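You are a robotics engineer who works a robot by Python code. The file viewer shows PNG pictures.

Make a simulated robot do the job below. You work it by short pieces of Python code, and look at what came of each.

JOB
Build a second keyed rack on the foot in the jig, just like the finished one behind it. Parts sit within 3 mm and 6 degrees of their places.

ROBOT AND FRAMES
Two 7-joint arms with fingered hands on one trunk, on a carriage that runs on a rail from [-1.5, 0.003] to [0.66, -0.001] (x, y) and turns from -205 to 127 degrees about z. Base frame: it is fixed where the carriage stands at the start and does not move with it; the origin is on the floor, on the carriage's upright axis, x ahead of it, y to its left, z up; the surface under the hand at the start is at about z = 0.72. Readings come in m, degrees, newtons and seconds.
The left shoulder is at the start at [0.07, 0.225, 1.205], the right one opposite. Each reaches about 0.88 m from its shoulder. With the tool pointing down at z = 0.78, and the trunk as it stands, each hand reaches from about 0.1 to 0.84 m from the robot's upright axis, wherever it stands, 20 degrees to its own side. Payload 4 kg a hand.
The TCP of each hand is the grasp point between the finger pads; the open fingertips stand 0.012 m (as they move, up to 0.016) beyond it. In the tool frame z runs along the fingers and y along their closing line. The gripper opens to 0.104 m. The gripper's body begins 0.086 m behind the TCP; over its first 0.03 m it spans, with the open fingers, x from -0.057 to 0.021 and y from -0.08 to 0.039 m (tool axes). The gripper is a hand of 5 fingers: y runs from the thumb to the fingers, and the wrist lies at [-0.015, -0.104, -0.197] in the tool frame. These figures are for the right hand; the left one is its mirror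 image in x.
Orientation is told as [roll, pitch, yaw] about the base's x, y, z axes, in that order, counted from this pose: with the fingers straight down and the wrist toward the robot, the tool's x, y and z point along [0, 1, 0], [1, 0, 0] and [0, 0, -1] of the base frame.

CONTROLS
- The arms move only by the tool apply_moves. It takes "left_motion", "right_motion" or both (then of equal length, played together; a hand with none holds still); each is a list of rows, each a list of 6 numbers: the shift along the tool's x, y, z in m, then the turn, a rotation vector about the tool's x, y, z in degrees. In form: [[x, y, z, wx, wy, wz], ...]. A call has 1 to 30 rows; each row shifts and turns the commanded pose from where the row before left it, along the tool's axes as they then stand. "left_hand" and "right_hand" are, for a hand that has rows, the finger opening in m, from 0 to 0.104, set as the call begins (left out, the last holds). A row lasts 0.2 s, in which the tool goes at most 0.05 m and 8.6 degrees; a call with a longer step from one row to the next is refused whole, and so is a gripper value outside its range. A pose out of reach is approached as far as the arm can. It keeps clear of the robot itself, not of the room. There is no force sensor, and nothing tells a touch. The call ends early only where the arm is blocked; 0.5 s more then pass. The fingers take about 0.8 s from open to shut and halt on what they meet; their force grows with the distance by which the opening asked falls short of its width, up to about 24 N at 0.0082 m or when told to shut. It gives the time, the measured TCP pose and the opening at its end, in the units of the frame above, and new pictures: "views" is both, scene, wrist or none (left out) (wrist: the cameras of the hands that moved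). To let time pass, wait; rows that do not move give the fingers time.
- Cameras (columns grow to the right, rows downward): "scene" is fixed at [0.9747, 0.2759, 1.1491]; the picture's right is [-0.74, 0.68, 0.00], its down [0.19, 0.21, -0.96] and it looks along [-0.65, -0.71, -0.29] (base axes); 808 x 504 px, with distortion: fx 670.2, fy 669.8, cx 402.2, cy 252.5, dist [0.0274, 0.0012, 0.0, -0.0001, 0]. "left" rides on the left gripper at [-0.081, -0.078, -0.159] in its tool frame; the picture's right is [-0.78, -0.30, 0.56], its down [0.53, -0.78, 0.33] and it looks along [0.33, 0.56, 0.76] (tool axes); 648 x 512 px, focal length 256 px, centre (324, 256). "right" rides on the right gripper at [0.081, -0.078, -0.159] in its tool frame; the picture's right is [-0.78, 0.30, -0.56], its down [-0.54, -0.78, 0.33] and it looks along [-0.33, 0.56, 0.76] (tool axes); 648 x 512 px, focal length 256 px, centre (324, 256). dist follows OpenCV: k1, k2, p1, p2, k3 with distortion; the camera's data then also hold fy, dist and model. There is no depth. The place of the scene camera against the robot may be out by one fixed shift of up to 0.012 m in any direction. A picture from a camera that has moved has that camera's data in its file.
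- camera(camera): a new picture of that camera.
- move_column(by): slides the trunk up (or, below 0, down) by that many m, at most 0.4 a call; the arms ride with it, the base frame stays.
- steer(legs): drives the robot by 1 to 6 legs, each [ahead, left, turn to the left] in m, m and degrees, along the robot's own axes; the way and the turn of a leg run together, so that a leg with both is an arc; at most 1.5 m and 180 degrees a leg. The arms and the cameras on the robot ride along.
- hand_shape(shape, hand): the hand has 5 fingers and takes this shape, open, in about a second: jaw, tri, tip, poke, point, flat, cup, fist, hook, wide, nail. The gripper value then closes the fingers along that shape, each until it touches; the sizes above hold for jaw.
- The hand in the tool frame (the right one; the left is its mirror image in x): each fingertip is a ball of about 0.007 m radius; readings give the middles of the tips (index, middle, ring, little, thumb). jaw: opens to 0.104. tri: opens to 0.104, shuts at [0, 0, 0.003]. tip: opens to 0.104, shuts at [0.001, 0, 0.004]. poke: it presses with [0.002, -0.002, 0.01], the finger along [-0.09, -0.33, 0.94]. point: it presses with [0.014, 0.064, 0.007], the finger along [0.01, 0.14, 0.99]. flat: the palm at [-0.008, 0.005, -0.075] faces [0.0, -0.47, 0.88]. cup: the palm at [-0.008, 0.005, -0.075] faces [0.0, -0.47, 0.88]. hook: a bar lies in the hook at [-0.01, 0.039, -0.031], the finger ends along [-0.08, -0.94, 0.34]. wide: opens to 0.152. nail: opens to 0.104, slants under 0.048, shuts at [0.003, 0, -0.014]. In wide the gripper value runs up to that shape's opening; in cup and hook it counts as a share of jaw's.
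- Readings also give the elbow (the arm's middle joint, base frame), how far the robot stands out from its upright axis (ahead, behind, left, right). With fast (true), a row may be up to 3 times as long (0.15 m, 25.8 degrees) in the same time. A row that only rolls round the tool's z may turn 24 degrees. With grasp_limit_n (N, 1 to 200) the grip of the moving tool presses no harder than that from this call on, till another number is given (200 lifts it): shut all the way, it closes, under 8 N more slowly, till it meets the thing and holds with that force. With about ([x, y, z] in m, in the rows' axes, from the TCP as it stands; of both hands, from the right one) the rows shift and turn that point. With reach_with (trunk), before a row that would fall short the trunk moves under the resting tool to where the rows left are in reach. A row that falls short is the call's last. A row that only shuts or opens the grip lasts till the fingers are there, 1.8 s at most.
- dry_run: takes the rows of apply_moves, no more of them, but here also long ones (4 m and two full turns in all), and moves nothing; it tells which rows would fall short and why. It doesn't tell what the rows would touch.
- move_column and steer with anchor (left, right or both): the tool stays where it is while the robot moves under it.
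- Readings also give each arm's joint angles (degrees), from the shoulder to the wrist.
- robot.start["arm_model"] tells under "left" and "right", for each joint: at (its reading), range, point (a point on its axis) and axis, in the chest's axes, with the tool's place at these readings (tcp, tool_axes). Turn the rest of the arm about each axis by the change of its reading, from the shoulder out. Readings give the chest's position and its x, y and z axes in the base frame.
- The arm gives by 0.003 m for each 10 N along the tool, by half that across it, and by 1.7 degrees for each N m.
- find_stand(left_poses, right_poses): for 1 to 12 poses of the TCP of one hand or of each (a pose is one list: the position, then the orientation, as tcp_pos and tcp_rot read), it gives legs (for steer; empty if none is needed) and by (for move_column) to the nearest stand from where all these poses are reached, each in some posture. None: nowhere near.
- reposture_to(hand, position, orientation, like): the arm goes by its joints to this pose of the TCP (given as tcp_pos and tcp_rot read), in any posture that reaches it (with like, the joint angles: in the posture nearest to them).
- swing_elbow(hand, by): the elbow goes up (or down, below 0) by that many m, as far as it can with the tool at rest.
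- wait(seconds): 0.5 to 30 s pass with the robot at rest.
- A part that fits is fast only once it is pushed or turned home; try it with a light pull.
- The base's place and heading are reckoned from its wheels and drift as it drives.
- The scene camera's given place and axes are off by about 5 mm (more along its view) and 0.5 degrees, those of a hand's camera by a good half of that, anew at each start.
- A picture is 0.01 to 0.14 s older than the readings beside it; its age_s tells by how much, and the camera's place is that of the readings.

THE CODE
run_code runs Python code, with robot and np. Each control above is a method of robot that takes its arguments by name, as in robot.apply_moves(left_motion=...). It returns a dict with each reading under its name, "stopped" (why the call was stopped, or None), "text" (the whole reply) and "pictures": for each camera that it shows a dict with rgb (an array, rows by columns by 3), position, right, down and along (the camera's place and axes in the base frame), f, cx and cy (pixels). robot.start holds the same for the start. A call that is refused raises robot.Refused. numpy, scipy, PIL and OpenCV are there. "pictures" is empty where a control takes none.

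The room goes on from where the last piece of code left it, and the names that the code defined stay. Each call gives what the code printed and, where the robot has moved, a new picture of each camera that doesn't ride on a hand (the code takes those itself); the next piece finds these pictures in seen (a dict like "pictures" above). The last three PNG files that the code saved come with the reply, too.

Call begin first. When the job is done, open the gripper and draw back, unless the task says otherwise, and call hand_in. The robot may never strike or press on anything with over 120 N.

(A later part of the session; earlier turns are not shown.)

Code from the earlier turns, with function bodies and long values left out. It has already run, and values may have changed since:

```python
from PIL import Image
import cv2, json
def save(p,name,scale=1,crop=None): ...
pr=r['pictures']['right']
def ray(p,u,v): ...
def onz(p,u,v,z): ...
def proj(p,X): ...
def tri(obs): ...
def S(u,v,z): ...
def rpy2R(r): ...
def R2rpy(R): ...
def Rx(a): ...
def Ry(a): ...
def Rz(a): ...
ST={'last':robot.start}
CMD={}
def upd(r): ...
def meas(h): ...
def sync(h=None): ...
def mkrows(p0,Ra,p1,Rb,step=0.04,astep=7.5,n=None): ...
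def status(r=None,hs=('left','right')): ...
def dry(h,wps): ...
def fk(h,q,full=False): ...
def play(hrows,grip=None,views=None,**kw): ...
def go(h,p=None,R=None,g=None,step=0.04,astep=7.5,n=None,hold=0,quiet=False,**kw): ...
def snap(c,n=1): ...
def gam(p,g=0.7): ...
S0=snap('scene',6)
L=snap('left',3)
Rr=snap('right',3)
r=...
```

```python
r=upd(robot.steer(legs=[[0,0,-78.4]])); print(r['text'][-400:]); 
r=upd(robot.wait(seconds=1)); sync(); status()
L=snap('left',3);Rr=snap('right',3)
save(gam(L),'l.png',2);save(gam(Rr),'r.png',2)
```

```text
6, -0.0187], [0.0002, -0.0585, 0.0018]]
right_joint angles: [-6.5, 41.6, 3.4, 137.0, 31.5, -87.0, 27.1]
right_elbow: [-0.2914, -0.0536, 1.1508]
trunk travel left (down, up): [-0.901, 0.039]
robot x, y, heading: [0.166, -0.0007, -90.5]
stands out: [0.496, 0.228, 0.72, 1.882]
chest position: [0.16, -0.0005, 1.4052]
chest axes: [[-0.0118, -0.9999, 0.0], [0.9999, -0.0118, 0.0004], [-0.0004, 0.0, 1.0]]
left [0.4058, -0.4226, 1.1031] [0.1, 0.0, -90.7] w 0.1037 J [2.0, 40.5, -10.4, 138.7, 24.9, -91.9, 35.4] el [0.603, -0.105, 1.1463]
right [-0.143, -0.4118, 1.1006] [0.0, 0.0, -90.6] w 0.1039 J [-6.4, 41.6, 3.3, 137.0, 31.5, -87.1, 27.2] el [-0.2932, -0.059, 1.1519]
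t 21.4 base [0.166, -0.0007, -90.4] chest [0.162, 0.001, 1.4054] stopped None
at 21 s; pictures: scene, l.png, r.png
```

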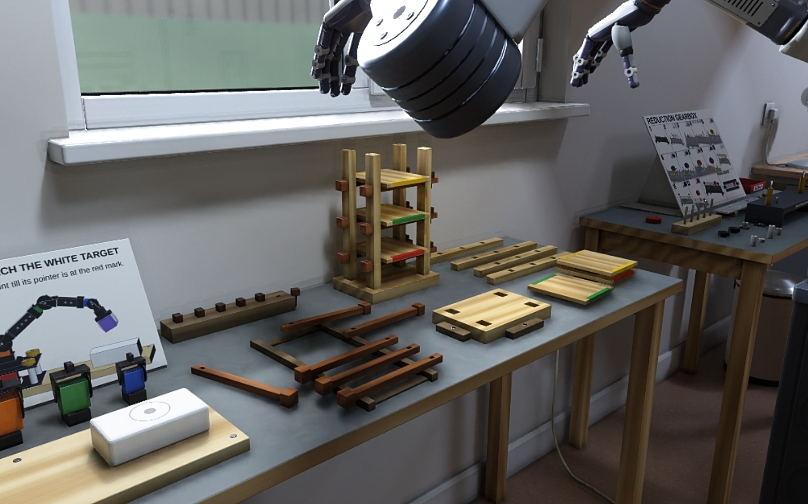

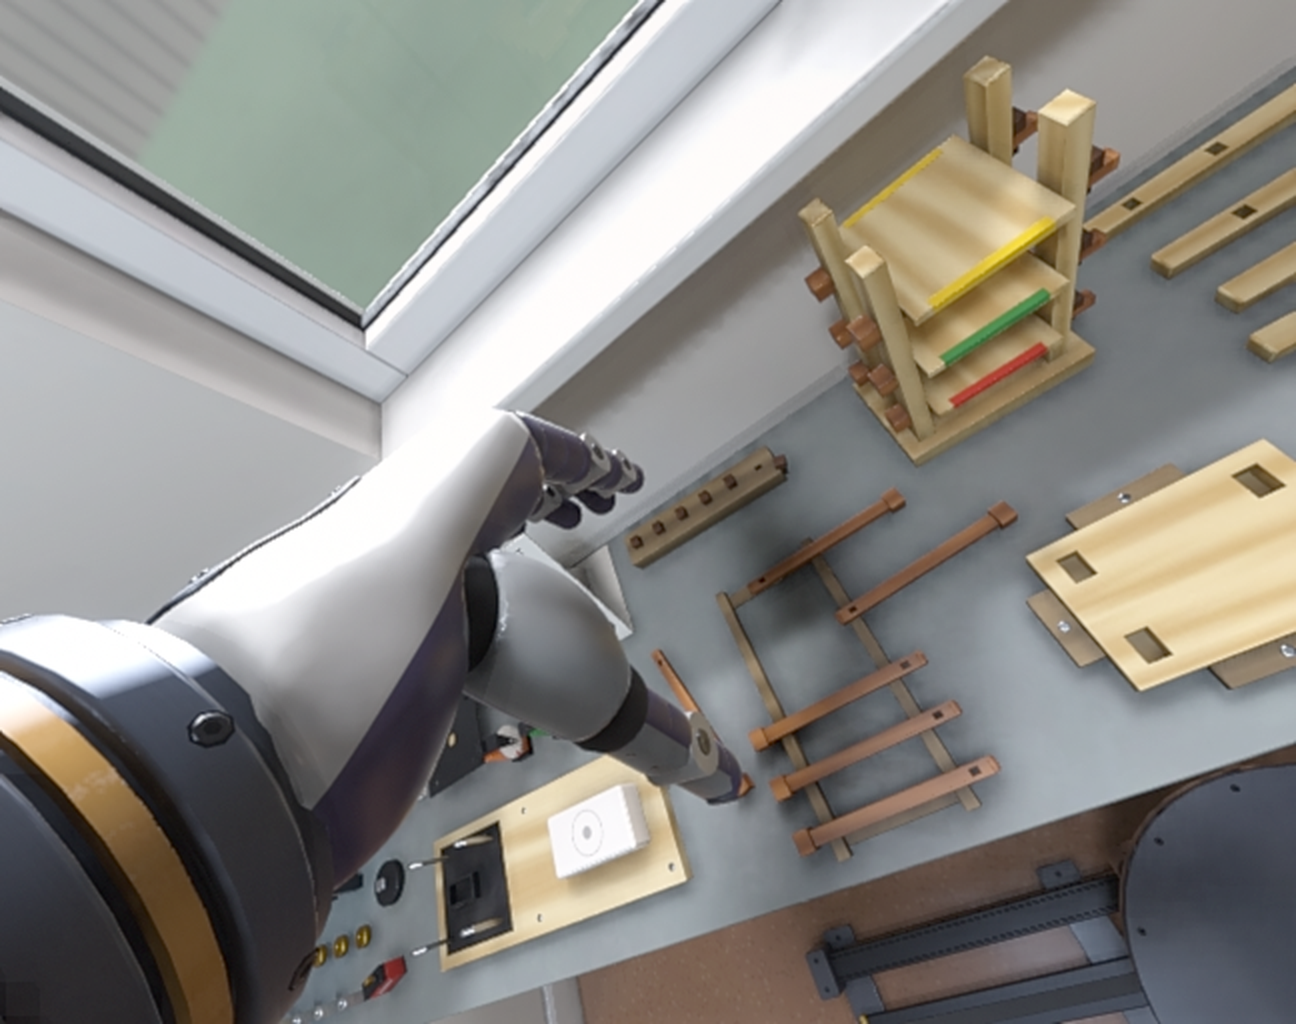

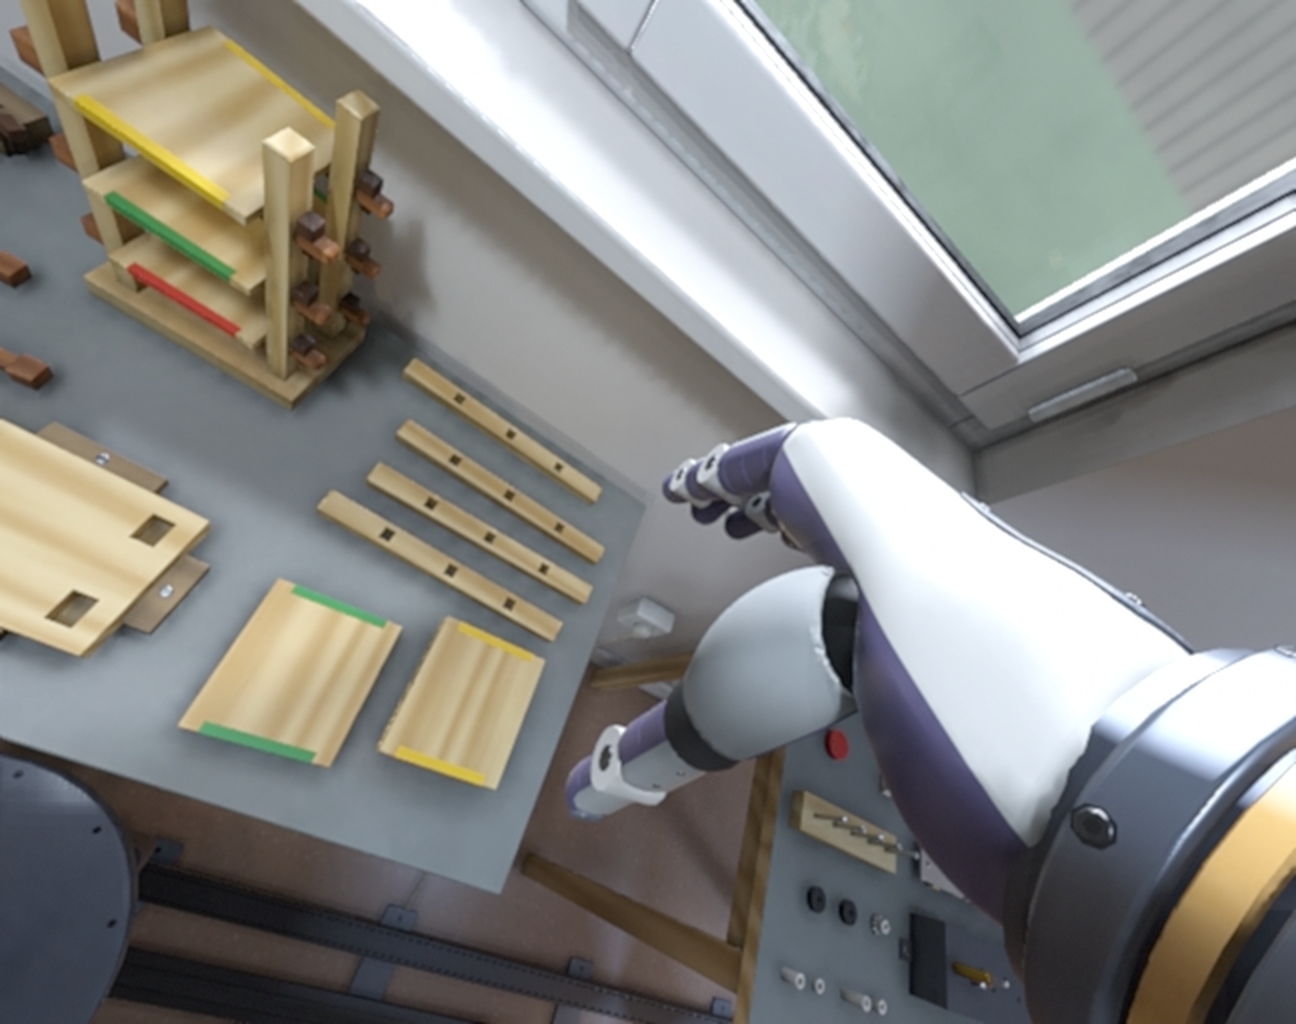

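```python
def warp(p,O,U,V,w,h,res):
    # image pixel (i,j) -> O+U*i*res+V*j*res
    ii,jj=np.meshgrid(np.arange(w),np.arange(h))
    X=np.array(O)+ii.reshape(-1,1)*res*np.array(U)+jj.reshape(-1,1)*res*np.array(V)
    uv=proj(p,X).astype(np.float32)
    bad=((X-p['position'])@p['along'])<=0.005
    uv[bad]=-10
    return cv2.remap(p['rgb'],uv[:,0].reshape(h,w)+np.float32(PO),uv[:,1].reshape(h,w)+np.float32(PO),cv2.INTER_CUBIC)
PO=-0.5  # pixel-centre convention: continuous coords -> array index
def ortho(p,x0,x1,y0,y1,z,res=0.0004,grid=0.02,name=None,g=0.8):
    # +x to the left, -y up (as the robot sees it)
    w=int((x1-x0)/res);h=int((y1-y0)/res)
    im=warp(p,(x1,y0,z),(-1,0,0),(0,1,0),w,h,res)
    im=(255*(im/255.)**g).astype(np.uint8).copy()
    if grid:
        for x in np.arange(np.ceil(x0/grid)*grid,x1,grid):
            i=int(round((x1-x)/res)); cv2.line(im,(i,0),(i,10),(255,0,0),1); cv2.putText(im,'%d'%round(x*1000),(i-14,22),0,0.4,(255,0,0),1)
            for y in np.arange(np.ceil(y0/grid)*grid,y1,grid):
                j=int(round((y-y0)/res)); cv2.circle(im,(i,j),1,(255,0,0),-1)
        for y in np.arange(np.ceil(y0/grid)*grid,y1,grid):
            j=int(round((y-y0)/res)); cv2.line(im,(0,j),(10,j),(255,0,0),1); cv2.putText(im,'%d'%round(y*1000),(12,j+4),0,0.4,(255,0,0),1)
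    if name: Image.fromarray(im).save(name)
    return im
L0,Rr0=L,Rr
ortho(L,0.05,0.68,-0.76,-0.26,0.736,res=0.0005,name='l.png');ortho(Rr,-0.3,0.3,-0.76,-0.26,0.736,res=0.0005,name='r.png');
ortho(S0,-0.3,0.68,-0.76,-0.26,0.736,res=0.0007,name='s.png');
```

```text
at 21 s; pictures: l.png, r.png, s.png
```

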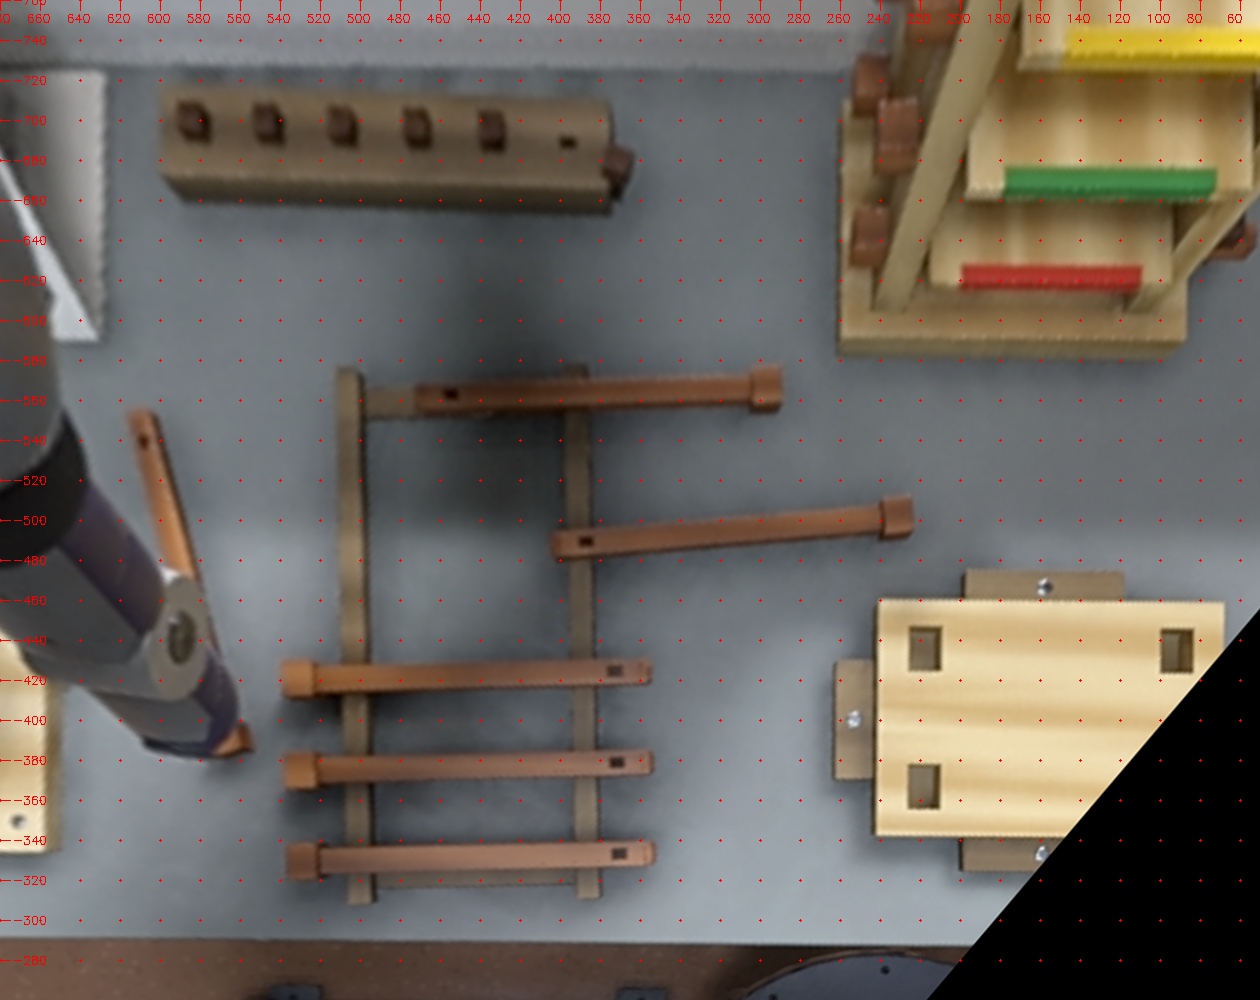

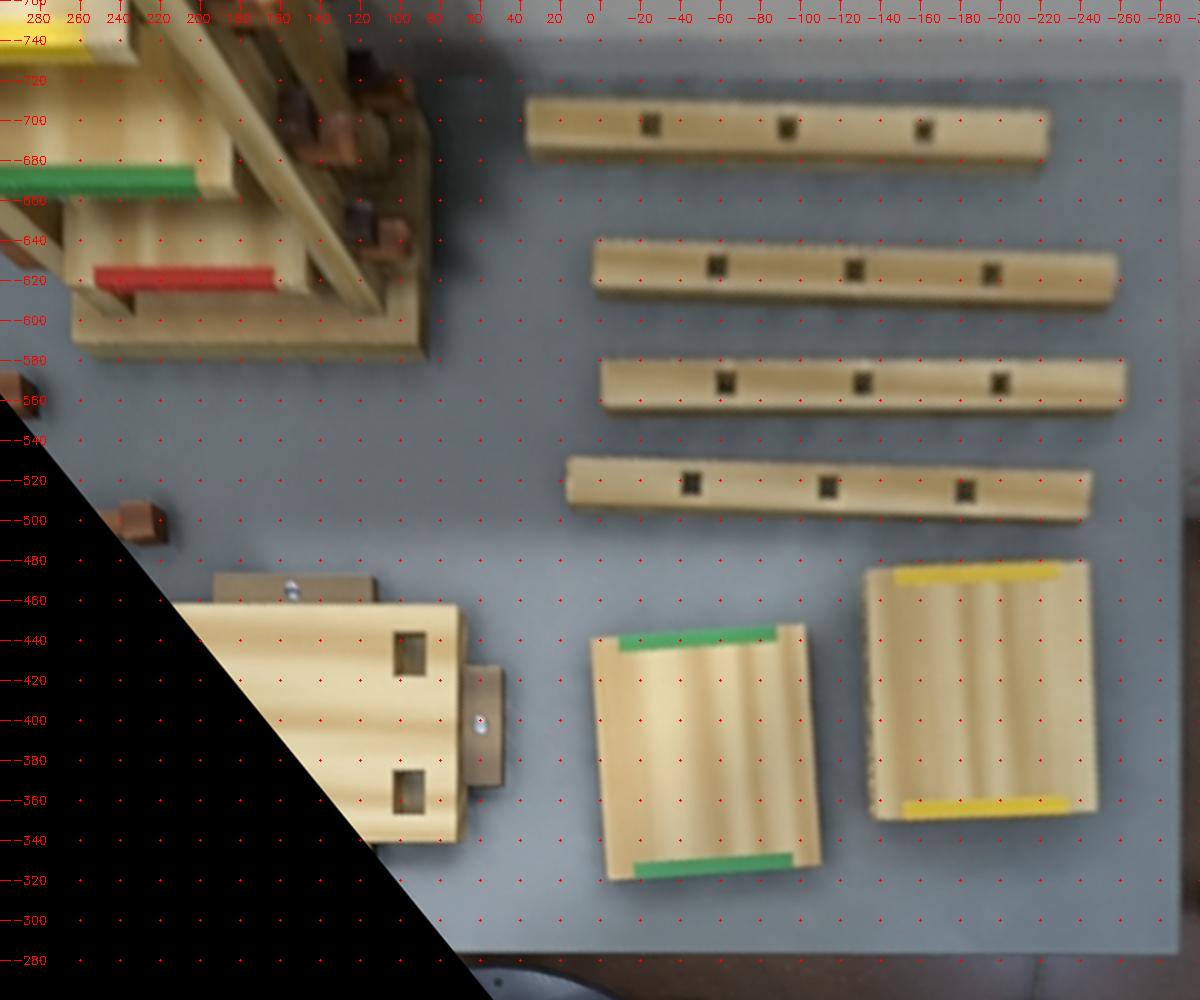

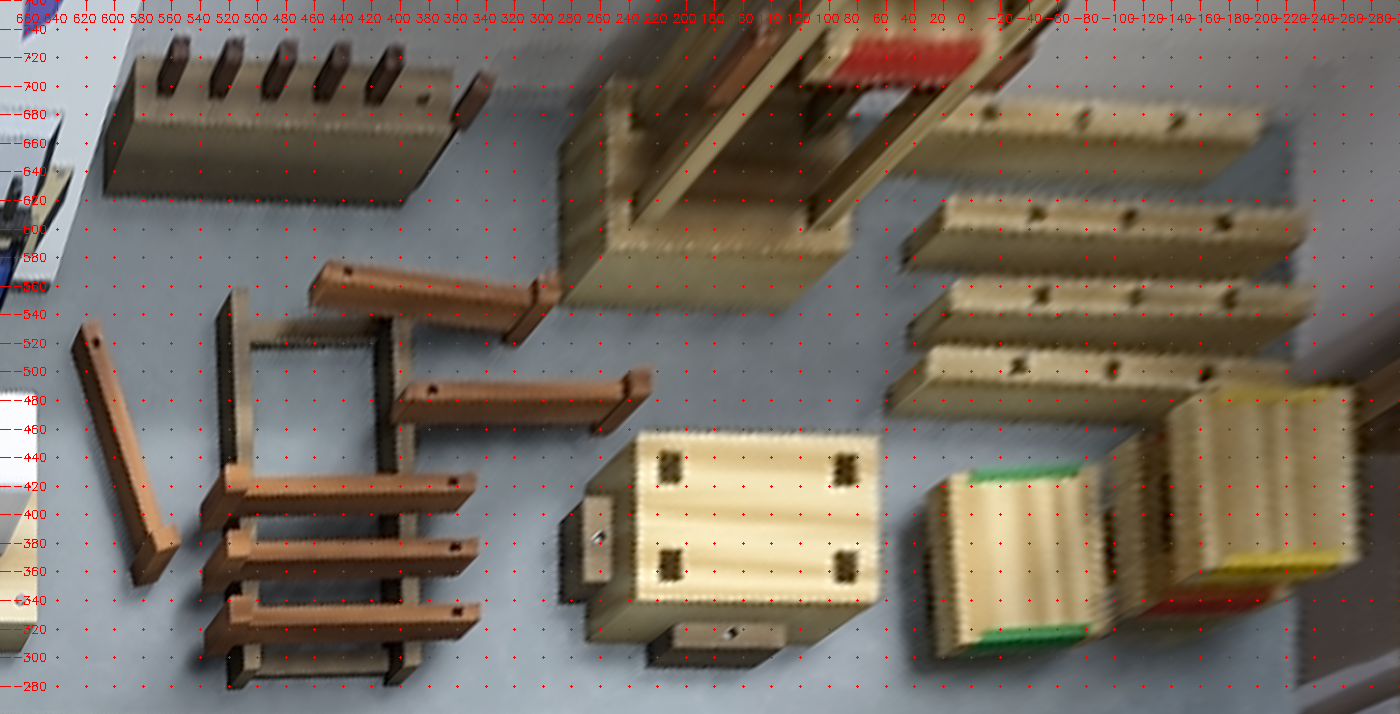

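```python
Rd=rpy2R([0,0,-90])
def RT(tilt=0,lean=0,yaw=0): return Rz(yaw)@Ry(-tilt)@Rx(lean)@Rd
r=upd(robot.move_column(by=-0.1)); r=upd(robot.wait(seconds=0.5)); sync(); status()
def dry(h,wps,full=False):
    p,R=CMD[h]; rows=[]
    for q,Q in wps:
        q=np.array(q,float); rows+=mkrows(p,R,q,Q,n=1); p,R=q,Q
    r=robot.dry_run(**{h+'_motion':rows}); t=r['text']
    print(t if full else t.split('\n')[0]); return r
PR=[((0.02,-0.42,0.90),RT()),((0.02,-0.42,0.82),RT()),((0.06,-0.48,0.82),RT(0,0,0)),((0.05,-0.40,0.84),RT(0,0,-30)),((0.05,-0.44,0.84),RT(0,0,30)),((0.10,-0.44,0.84),RT(40)),((0.14,-0.45,0.86),RT(70)),((0.15,-0.45,0.87),RT(90))]
r=dry('right',PR,True)
print(r.keys())
PL=[((0.31-p[0],p[1],p[2]),np.diag([-1,1,1])@R@np.diag([-1,1,1])) for p,R in PR]
r=dry('left',PL,True)
```

```text
left [0.4053, -0.4231, 1.003] [0.0, 0.1, -90.6] w 0.1037 J [1.7, 40.5, -10.5, 138.5, 24.5, -91.4, 35.4] el [0.6034, -0.1021, 1.0494]
right [-0.1433, -0.4125, 1.0009] [0.0, 0.0, -90.6] w 0.1039 J [-6.8, 41.5, 3.2, 136.8, 31.2, -86.6, 27.0] el [-0.2899, -0.0548, 1.0538]
t 23.8 base [0.166, -0.0007, -90.4] chest [0.1621, -0.0004, 1.3091] stopped None
every row is in reach
right fingertips at the last pose, as now bent (base frame): [[0.153, -0.509, 0.876], [0.154, -0.51, 0.859], [0.15, -0.51, 0.842], [0.131, -0.508, 0.827], [0.152, -0.392, 0.87]]
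dict_keys(['stopped', 'text', 'every row is in reach', 'right fingertips at the last pose, as now bent (base frame)', 'pictures'])
every row is in reach
left fingertips at the last pose, as now bent (base frame): [[0.158, -0.508, 0.875], [0.157, -0.509, 0.858], [0.161, -0.51, 0.841], [0.18, -0.507, 0.826], [0.159, -0.391, 0.869]]
at 24 s; pictures: scene
```

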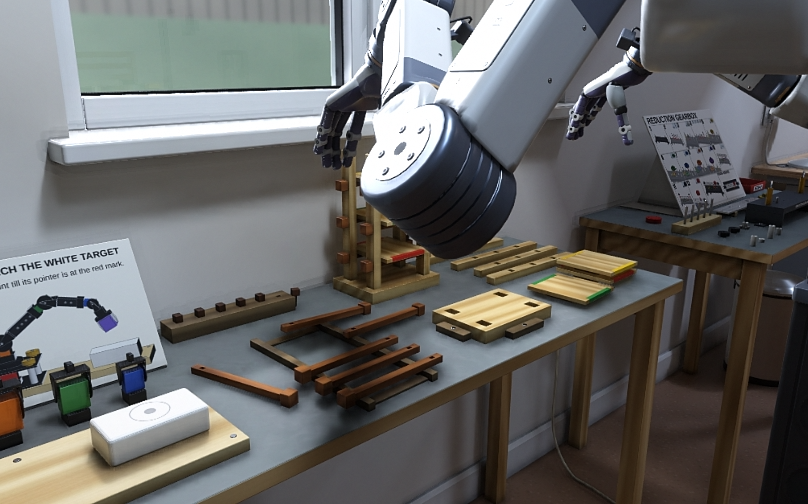

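```python
for h in ['left','right']: r=upd(robot.swing_elbow(hand=h,by=0.15))
sync()
def settle(t=0.5): return upd(robot.wait(seconds=t))
def look(h,n=2,t=0.5):
    if t: settle(t)
    return snap(h,n)
CR=[]
for p,R in PR:
    r=go('right',p,R)
    if r['stopped']: break
    CR.append(look('right')); CR[-1]['scene']=snap('scene'); print('   after',meas('right')[0],ST['last']['right_joint angles'],ST['last']['right_elbow'],ST['last']['chest position'])
def sheet(ps_,name,cols=4,scale=0.75,g=0.8):
    ims=[cv2.resize(gam(p,g)['rgb'] if isinstance(p,dict) else p,None,fx=scale,fy=scale,interpolation=cv2.INTER_AREA if scale<1 else cv2.INTER_CUBIC) for p in ps_]
    H=max(i.shape[0] for i in ims);W=max(i.shape[1] for i in ims)
    out=np.zeros((H*int(np.ceil(len(ims)/cols)),W*min(cols,len(ims)),3),np.uint8)
    for k,i in enumerate(ims): out[(k//cols)*H:(k//cols)*H+i.shape[0],(k%cols)*W:(k%cols)*W+i.shape[1]]=i
    Image.fromarray(out).save(name)
sheet(CR,'a.png',4,0.7)
```

```text
right at [ 0.0216 -0.418   0.9022] [0.1, 0.1, -90.0] err mm [1.6 2.  2.2] deg [ 0.1 -0.1 -0. ] w 0.1039
   after [ 0.0217 -0.418   0.9023] [11.3, 35.6, -45.6, 127.3, 3.5, -84.2, 54.5] [-0.2504, -0.1357, 1.029] [0.1612, -0.0006, 1.306]
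right at [ 0.0204 -0.4184  0.8197] [0.1, 0.1, -90.0] err mm [ 0.4  1.6 -0.3] deg [ 0.1 -0.1 -0. ] w 0.1039
   after [ 0.0204 -0.4186  0.82  ] [6.3, 34.0, -47.9, 115.7, -3.1, -71.0, 56.8] [-0.2403, -0.1125, 1.0195] [0.1621, -0.0003, 1.3052]
right at [ 0.0603 -0.478   0.8186] [0.0, 0.2, -90.0] err mm [ 0.3  2.  -1.4] deg [ 0.2  0.  -0. ] w 0.1039
   after [ 0.0603 -0.478   0.8186] [15.5, 25.0, -49.5, 104.5, -1.1, -71.7, 54.0] [-0.1949, -0.163, 1.0076] [0.161, 0.0006, 1.3059]
right at [ 0.0493 -0.4009  0.8399] [0.4, 0.1, -120.2] err mm [-0.7 -0.9 -0.1] deg [-0.1 -0.4 -0.2] w 0.1039
   after [ 0.0489 -0.401   0.8399] [3.8, 18.3, -47.6, 115.3, -21.0, -95.8, 75.2] [-0.1558, -0.1033, 0.979] [0.1609, 0.0006, 1.3058]
right at [ 0.0494 -0.4393  0.8392] [0.2, 0.0, -60.0] err mm [-0.6  0.7 -0.8] deg [ 0.1 -0.2 -0. ] w 0.1039
   after [ 0.0484 -0.4395  0.8413] [19.0, 40.2, -54.8, 113.0, 20.6, -56.8, 30.4] [-0.2706, -0.1655, 1.0523] [0.1608, 0.0005, 1.3058]
right at [ 0.0985 -0.4405  0.8403] [40.1, -0.1, -90.0] err mm [-1.5 -0.5  0.3] deg [-0.1 -0.1  0. ] w 0.1039
   after [ 0.0985 -0.4404  0.8401] [2.0, 34.0, -39.2, 107.8, 25.8, -34.4, 55.9] [-0.2403, -0.0867, 1.0161] [0.1617, -0.0005, 1.3049]
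right at [ 0.1389 -0.4495  0.8603] [70.2, 0.1, -90.1] err mm [-1.1  0.5  0.3] deg [ 0.1 -0.2 -0.1] w 0.1039
   after [ 0.1391 -0.4493  0.8604] [22.9, 42.0, -72.5, 93.8, 60.7, 10.0, 56.4] [-0.2783, -0.1737, 1.0631] [0.1617, -0.0007, 1.3049]
right at [ 0.1478 -0.4506  0.8702] [90.0, -0.1, -89.9] err mm [-2.2 -0.6  0.2] deg [-0.1 -0.   0.1] w 0.1039
   after [ 0.1477 -0.4504  0.8701] [30.8, 36.9, -88.4, 80.8, 52.5, 37.7, 81.1] [-0.2533, -0.2116, 1.0583] [0.1617, -0.0007, 1.3049]
at 42 s; pictures: scene, a.png
```

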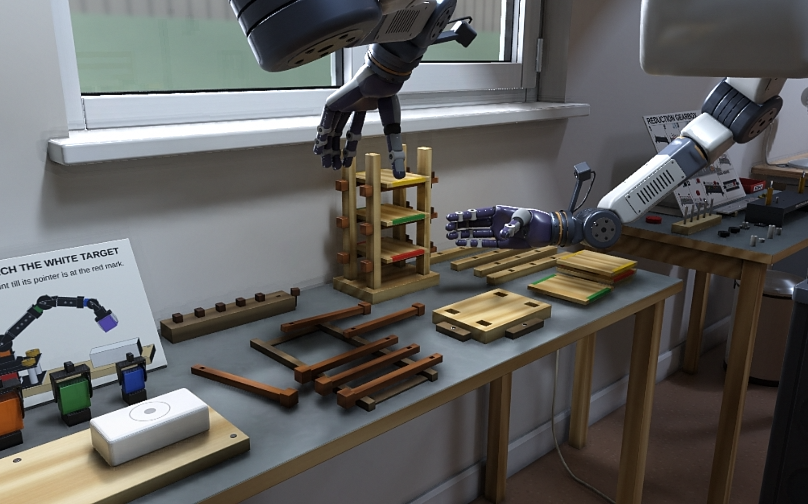

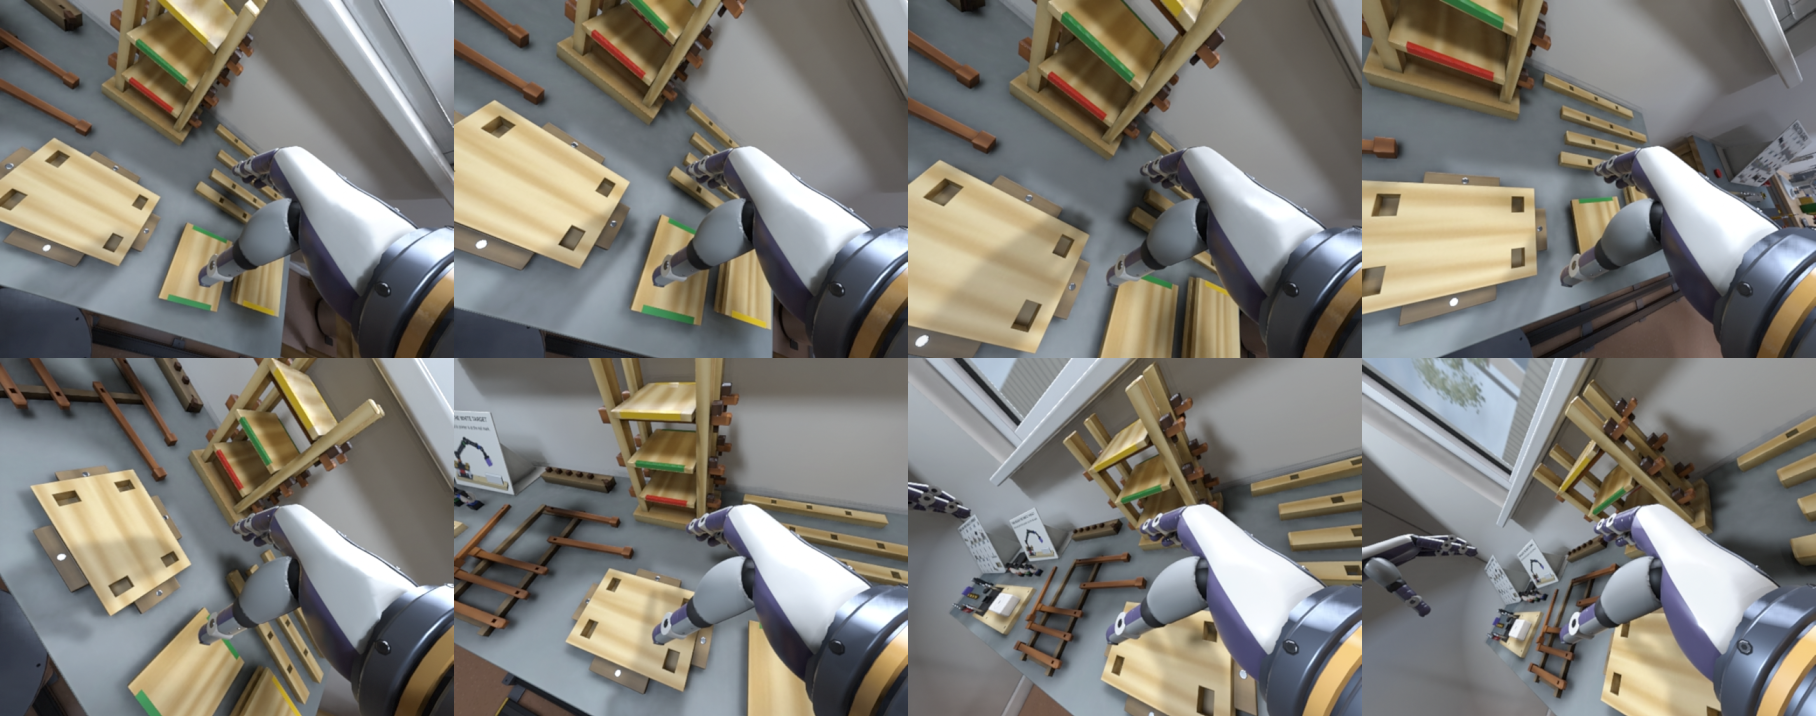

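```python
go('right',(0.15,-0.42,0.90))
ims=[]
for sh in ['jaw','tri','tip','nail']:
    r=upd(robot.hand_shape(shape=sh,hand='right'))
    r=go('right',g=0.012,hold=5,quiet=True); r=settle()
    print(sh,r['right_grip_width'],r['right_fingertips'])
    a=snap('scene',2);b=snap('right');c=snap('left')
    ims+= [cv2.resize(gam(a)['rgb'][140:260,430:630],None,fx=3,fy=3,interpolation=cv2.INTER_CUBIC), cv2.resize(gam(b)['rgb'][200:440,220:520],None,fx=1.5,fy=1.5,interpolation=cv2.INTER_CUBIC), cv2.resize(gam(c)['rgb'][100:340,400:648],None,fx=1.5,fy=1.5,interpolation=cv2.INTER_CUBIC)]
sheet(ims,'a.png',3,1)
```

```text
right at [ 0.1484 -0.4201  0.8994] [89.9, 0.2, -89.9] err mm [-1.6 -0.1 -0.6] deg [0.2 0.1 0.1] w 0.1039
jaw 0.0103 [[0.0061, 0.0129, 0.0036], [-0.0108, 0.0131, 0.0044], [-0.0272, 0.0143, 0.001], [-0.0415, 0.0166, -0.0124], [0.0002, -0.0141, 0.0024]]
tri 0.0127 [[0.0096, 0.013, 0.0038], [-0.0089, 0.0127, 0.004], [-0.0245, -0.0067, -0.0562], [-0.0369, -0.0079, -0.061], [-0.0004, -0.0141, 0.003]]
tip 0.011 [[0.0015, 0.0117, 0.0043], [-0.0089, -0.0039, -0.0475], [-0.0245, -0.0067, -0.0562], [-0.0362, -0.0082, -0.062], [-0.0002, -0.0142, 0.0028]]
nail 0.0126 [[0.003, 0.0144, -0.0141], [-0.0088, -0.0029, -0.0477], [-0.0249, -0.0071, -0.0549], [-0.0362, -0.0082, -0.062], [0.0023, -0.0138, -0.0154]]
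at 60 s; pictures: scene, a.png
```

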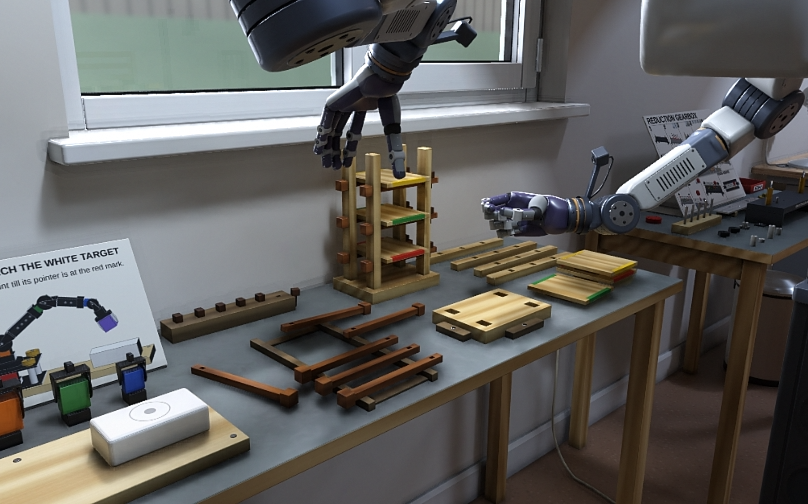

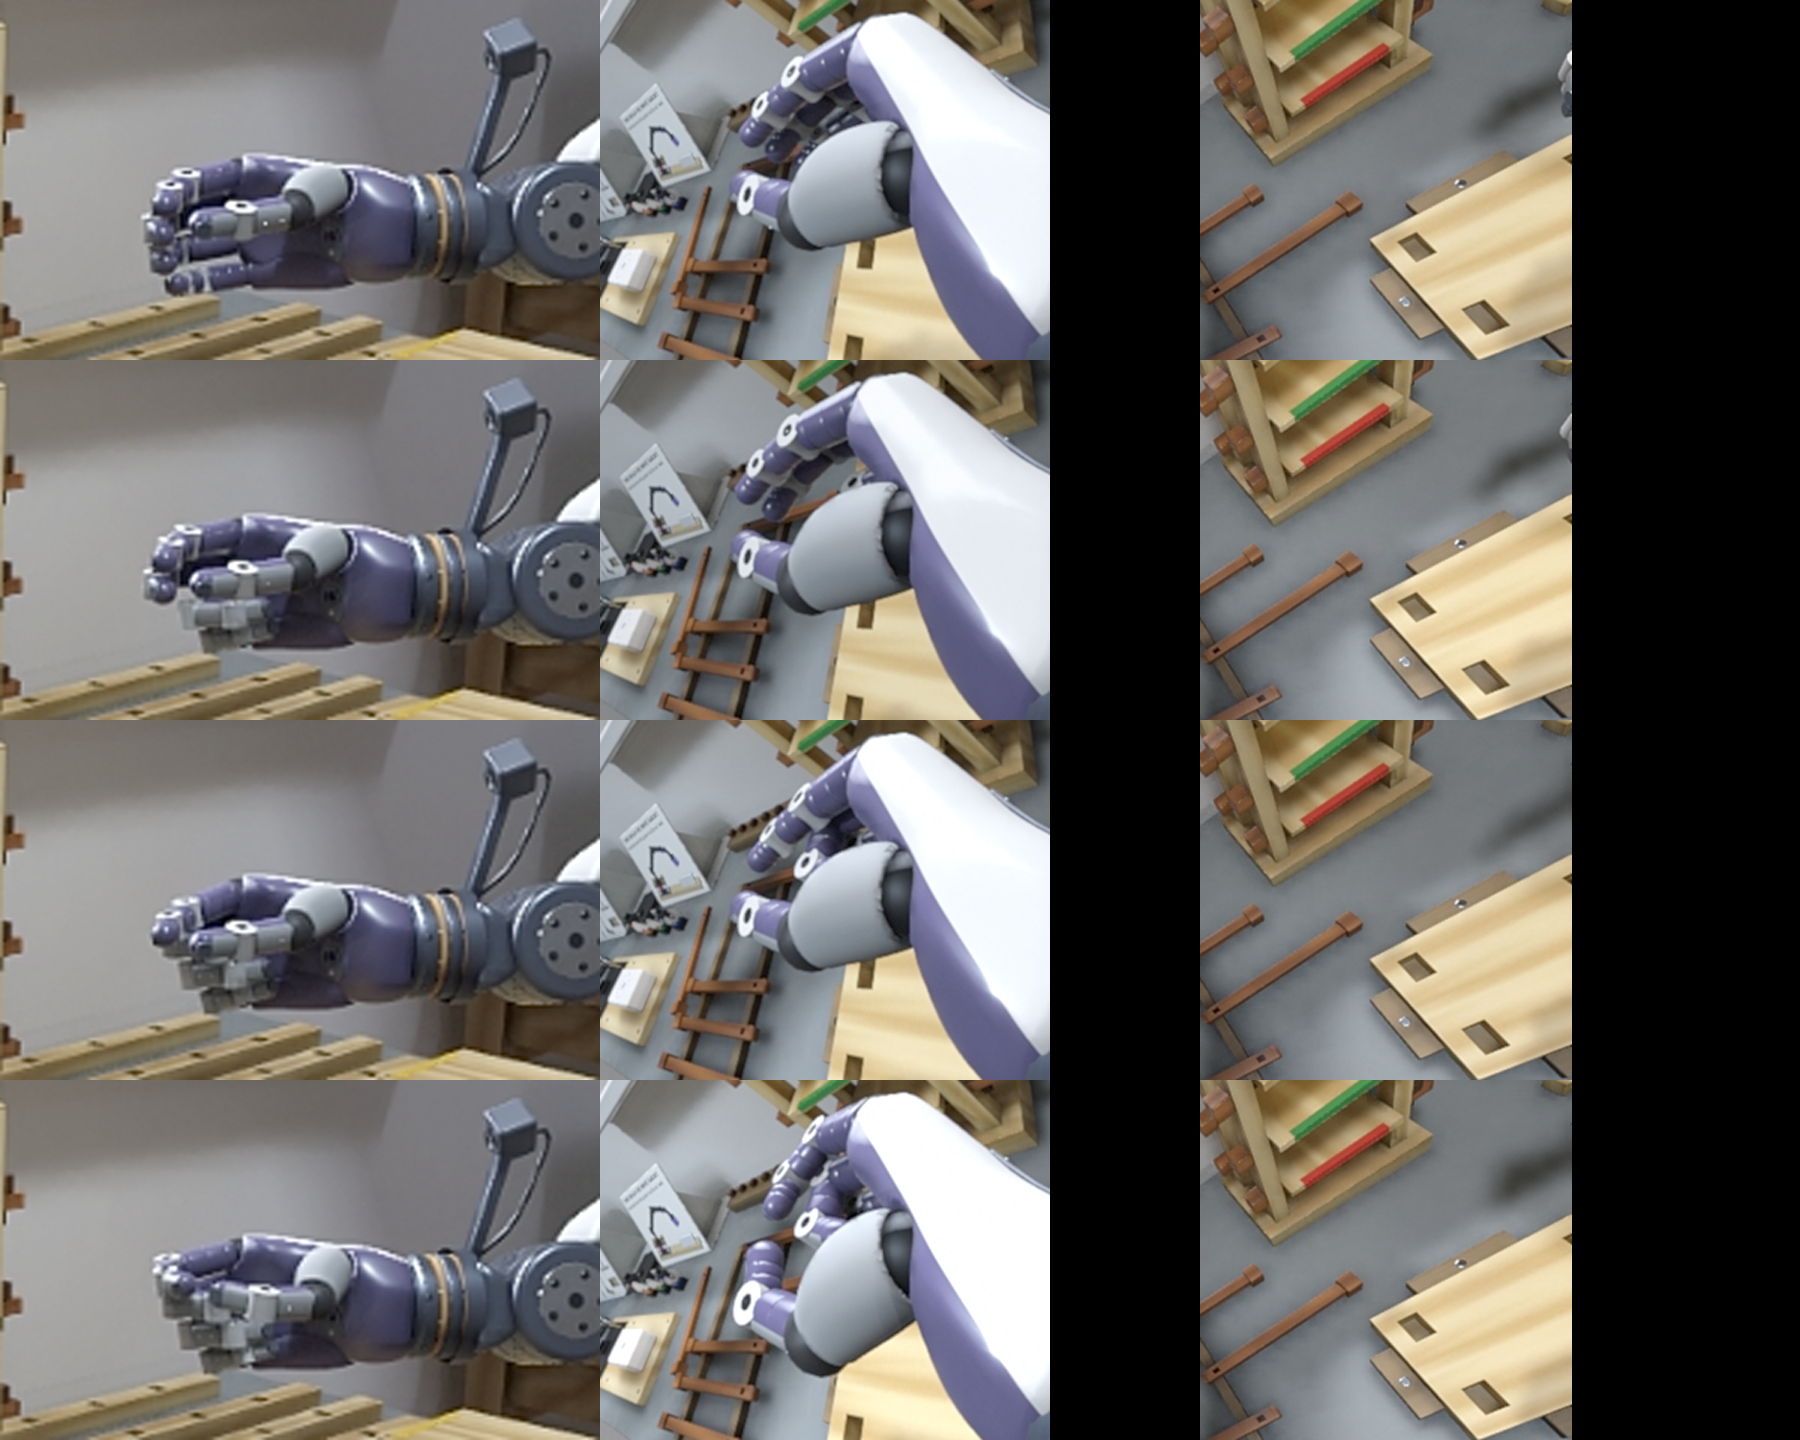

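```python
r=upd(robot.hand_shape(shape='tri',hand='right'))
go('right',(-0.12,-0.45,0.92),RT(0))
CR.append(look('right'))
r=upd(robot.hand_shape(shape='tri',hand='left'))
CL=[]
for i,(p,R) in enumerate(PL):
    r=go('left',p,R,g=0.02 if i==0 else None)
    if r['stopped']: break
    CL.append(look('left')); CL[-1]['scene']=snap('scene'); print('   after',meas('left')[0],ST['last']['left_joint angles'],ST['last']['left_elbow'],ST['last']['chest position'])
sheet(CL,'a.png',4,0.7)
save(gam(CR[-1]),'r.png',2)
```

```text
right at [-0.1202 -0.4491  0.923 ] [0.1, 0.0, -90.1] err mm [-0.2  0.9  3. ] deg [-0.  -0.1 -0.1] w 0.0977
left at [ 0.29   -0.4214  0.8995] [-0.1, 0.2, -90.0] err mm [ 0.  -1.4 -0.5] deg [0.2 0.1 0. ] w 0.0225
   after [ 0.2905 -0.4214  0.9   ] [24.7, 42.4, -62.1, 126.9, 6.9, -83.8, 69.3] [0.5971, -0.1956, 1.071] [0.1623, 0.0003, 1.3052]
left at [ 0.289  -0.4196  0.8195] [-0.1, 0.1, -90.2] err mm [-1.   0.4 -0.5] deg [ 0.1  0.1 -0.2] w 0.021
   after [ 0.2889 -0.4197  0.82  ] [19.8, 40.4, -65.5, 115.8, -0.8, -72.8, 72.3] [0.5921, -0.1742, 1.0523] [0.1622, 0.0007, 1.3054]
left at [ 0.2494 -0.4799  0.821 ] [0.0, 0.1, -90.2] err mm [-0.6  0.1  1. ] deg [ 0.1 -0.  -0.2] w 0.021
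   after [ 0.2494 -0.4794  0.8208] [27.0, 31.0, -65.1, 104.9, 3.3, -72.9, 68.2] [0.5424, -0.2169, 1.0386] [0.1623, 0.0009, 1.3054]
left at [ 0.2606 -0.3985  0.8395] [0.1, -0.1, -59.9] err mm [ 0.6  1.5 -0.5] deg [-0.  -0.1  0.1] w 0.021
   after [ 0.2604 -0.3982  0.8395] [16.0, 24.8, -62.4, 114.7, -11.6, -101.6, 90.2] [0.5074, -0.1701, 1.0061] [0.1619, -0.0004, 1.3065]
left at [ 0.2607 -0.439   0.8384] [0.1, 0.1, -119.8] err mm [ 0.7  1.  -1.6] deg [ 0.  -0.1  0.2] w 0.021
   after [ 0.2608 -0.4391  0.8383] [31.6, 44.3, -71.6, 113.6, 17.7, -54.7, 45.9] [0.6094, -0.2164, 1.0898] [0.1618, -0.0002, 1.3064]
left at [ 0.2112 -0.4399  0.839 ] [-39.9, 0.0, -89.9] err mm [ 1.2  0.1 -1. ] deg [ 0.  -0.1  0.1] w 0.021
   after [ 0.2113 -0.4401  0.839 ] [10.7, 40.5, -53.1, 108.6, 13.3, -31.9, 78.5] [0.5955, -0.1367, 1.0451] [0.1602, 0.0006, 1.3043]
left at [ 0.17   -0.4499  0.8596] [-70.1, -0.1, -89.9] err mm [ 0.   0.1 -0.4] deg [-0.1  0.1  0.1] w 0.021
   after [ 0.1702 -0.4497  0.8597] [13.8, 38.3, -59.7, 94.4, 27.3, 3.9, 82.8] [0.5857, -0.1504, 1.0398] [0.1627, -0.0003, 1.3056]
left at [ 0.1593 -0.4487  0.87  ] [-90.1, 0.1, -90.1] err mm [-0.7  1.3  0. ] deg [ 0.1  0.1 -0.1] w 0.021
   after [ 0.1594 -0.4487  0.87  ] [17.1, 34.0, -67.4, 81.3, 30.0, 29.8, 92.9] [0.5607, -0.1674, 1.026] [0.1626, -0.0004, 1.3056]
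at 83 s; pictures: scene, a.png, r.png
```

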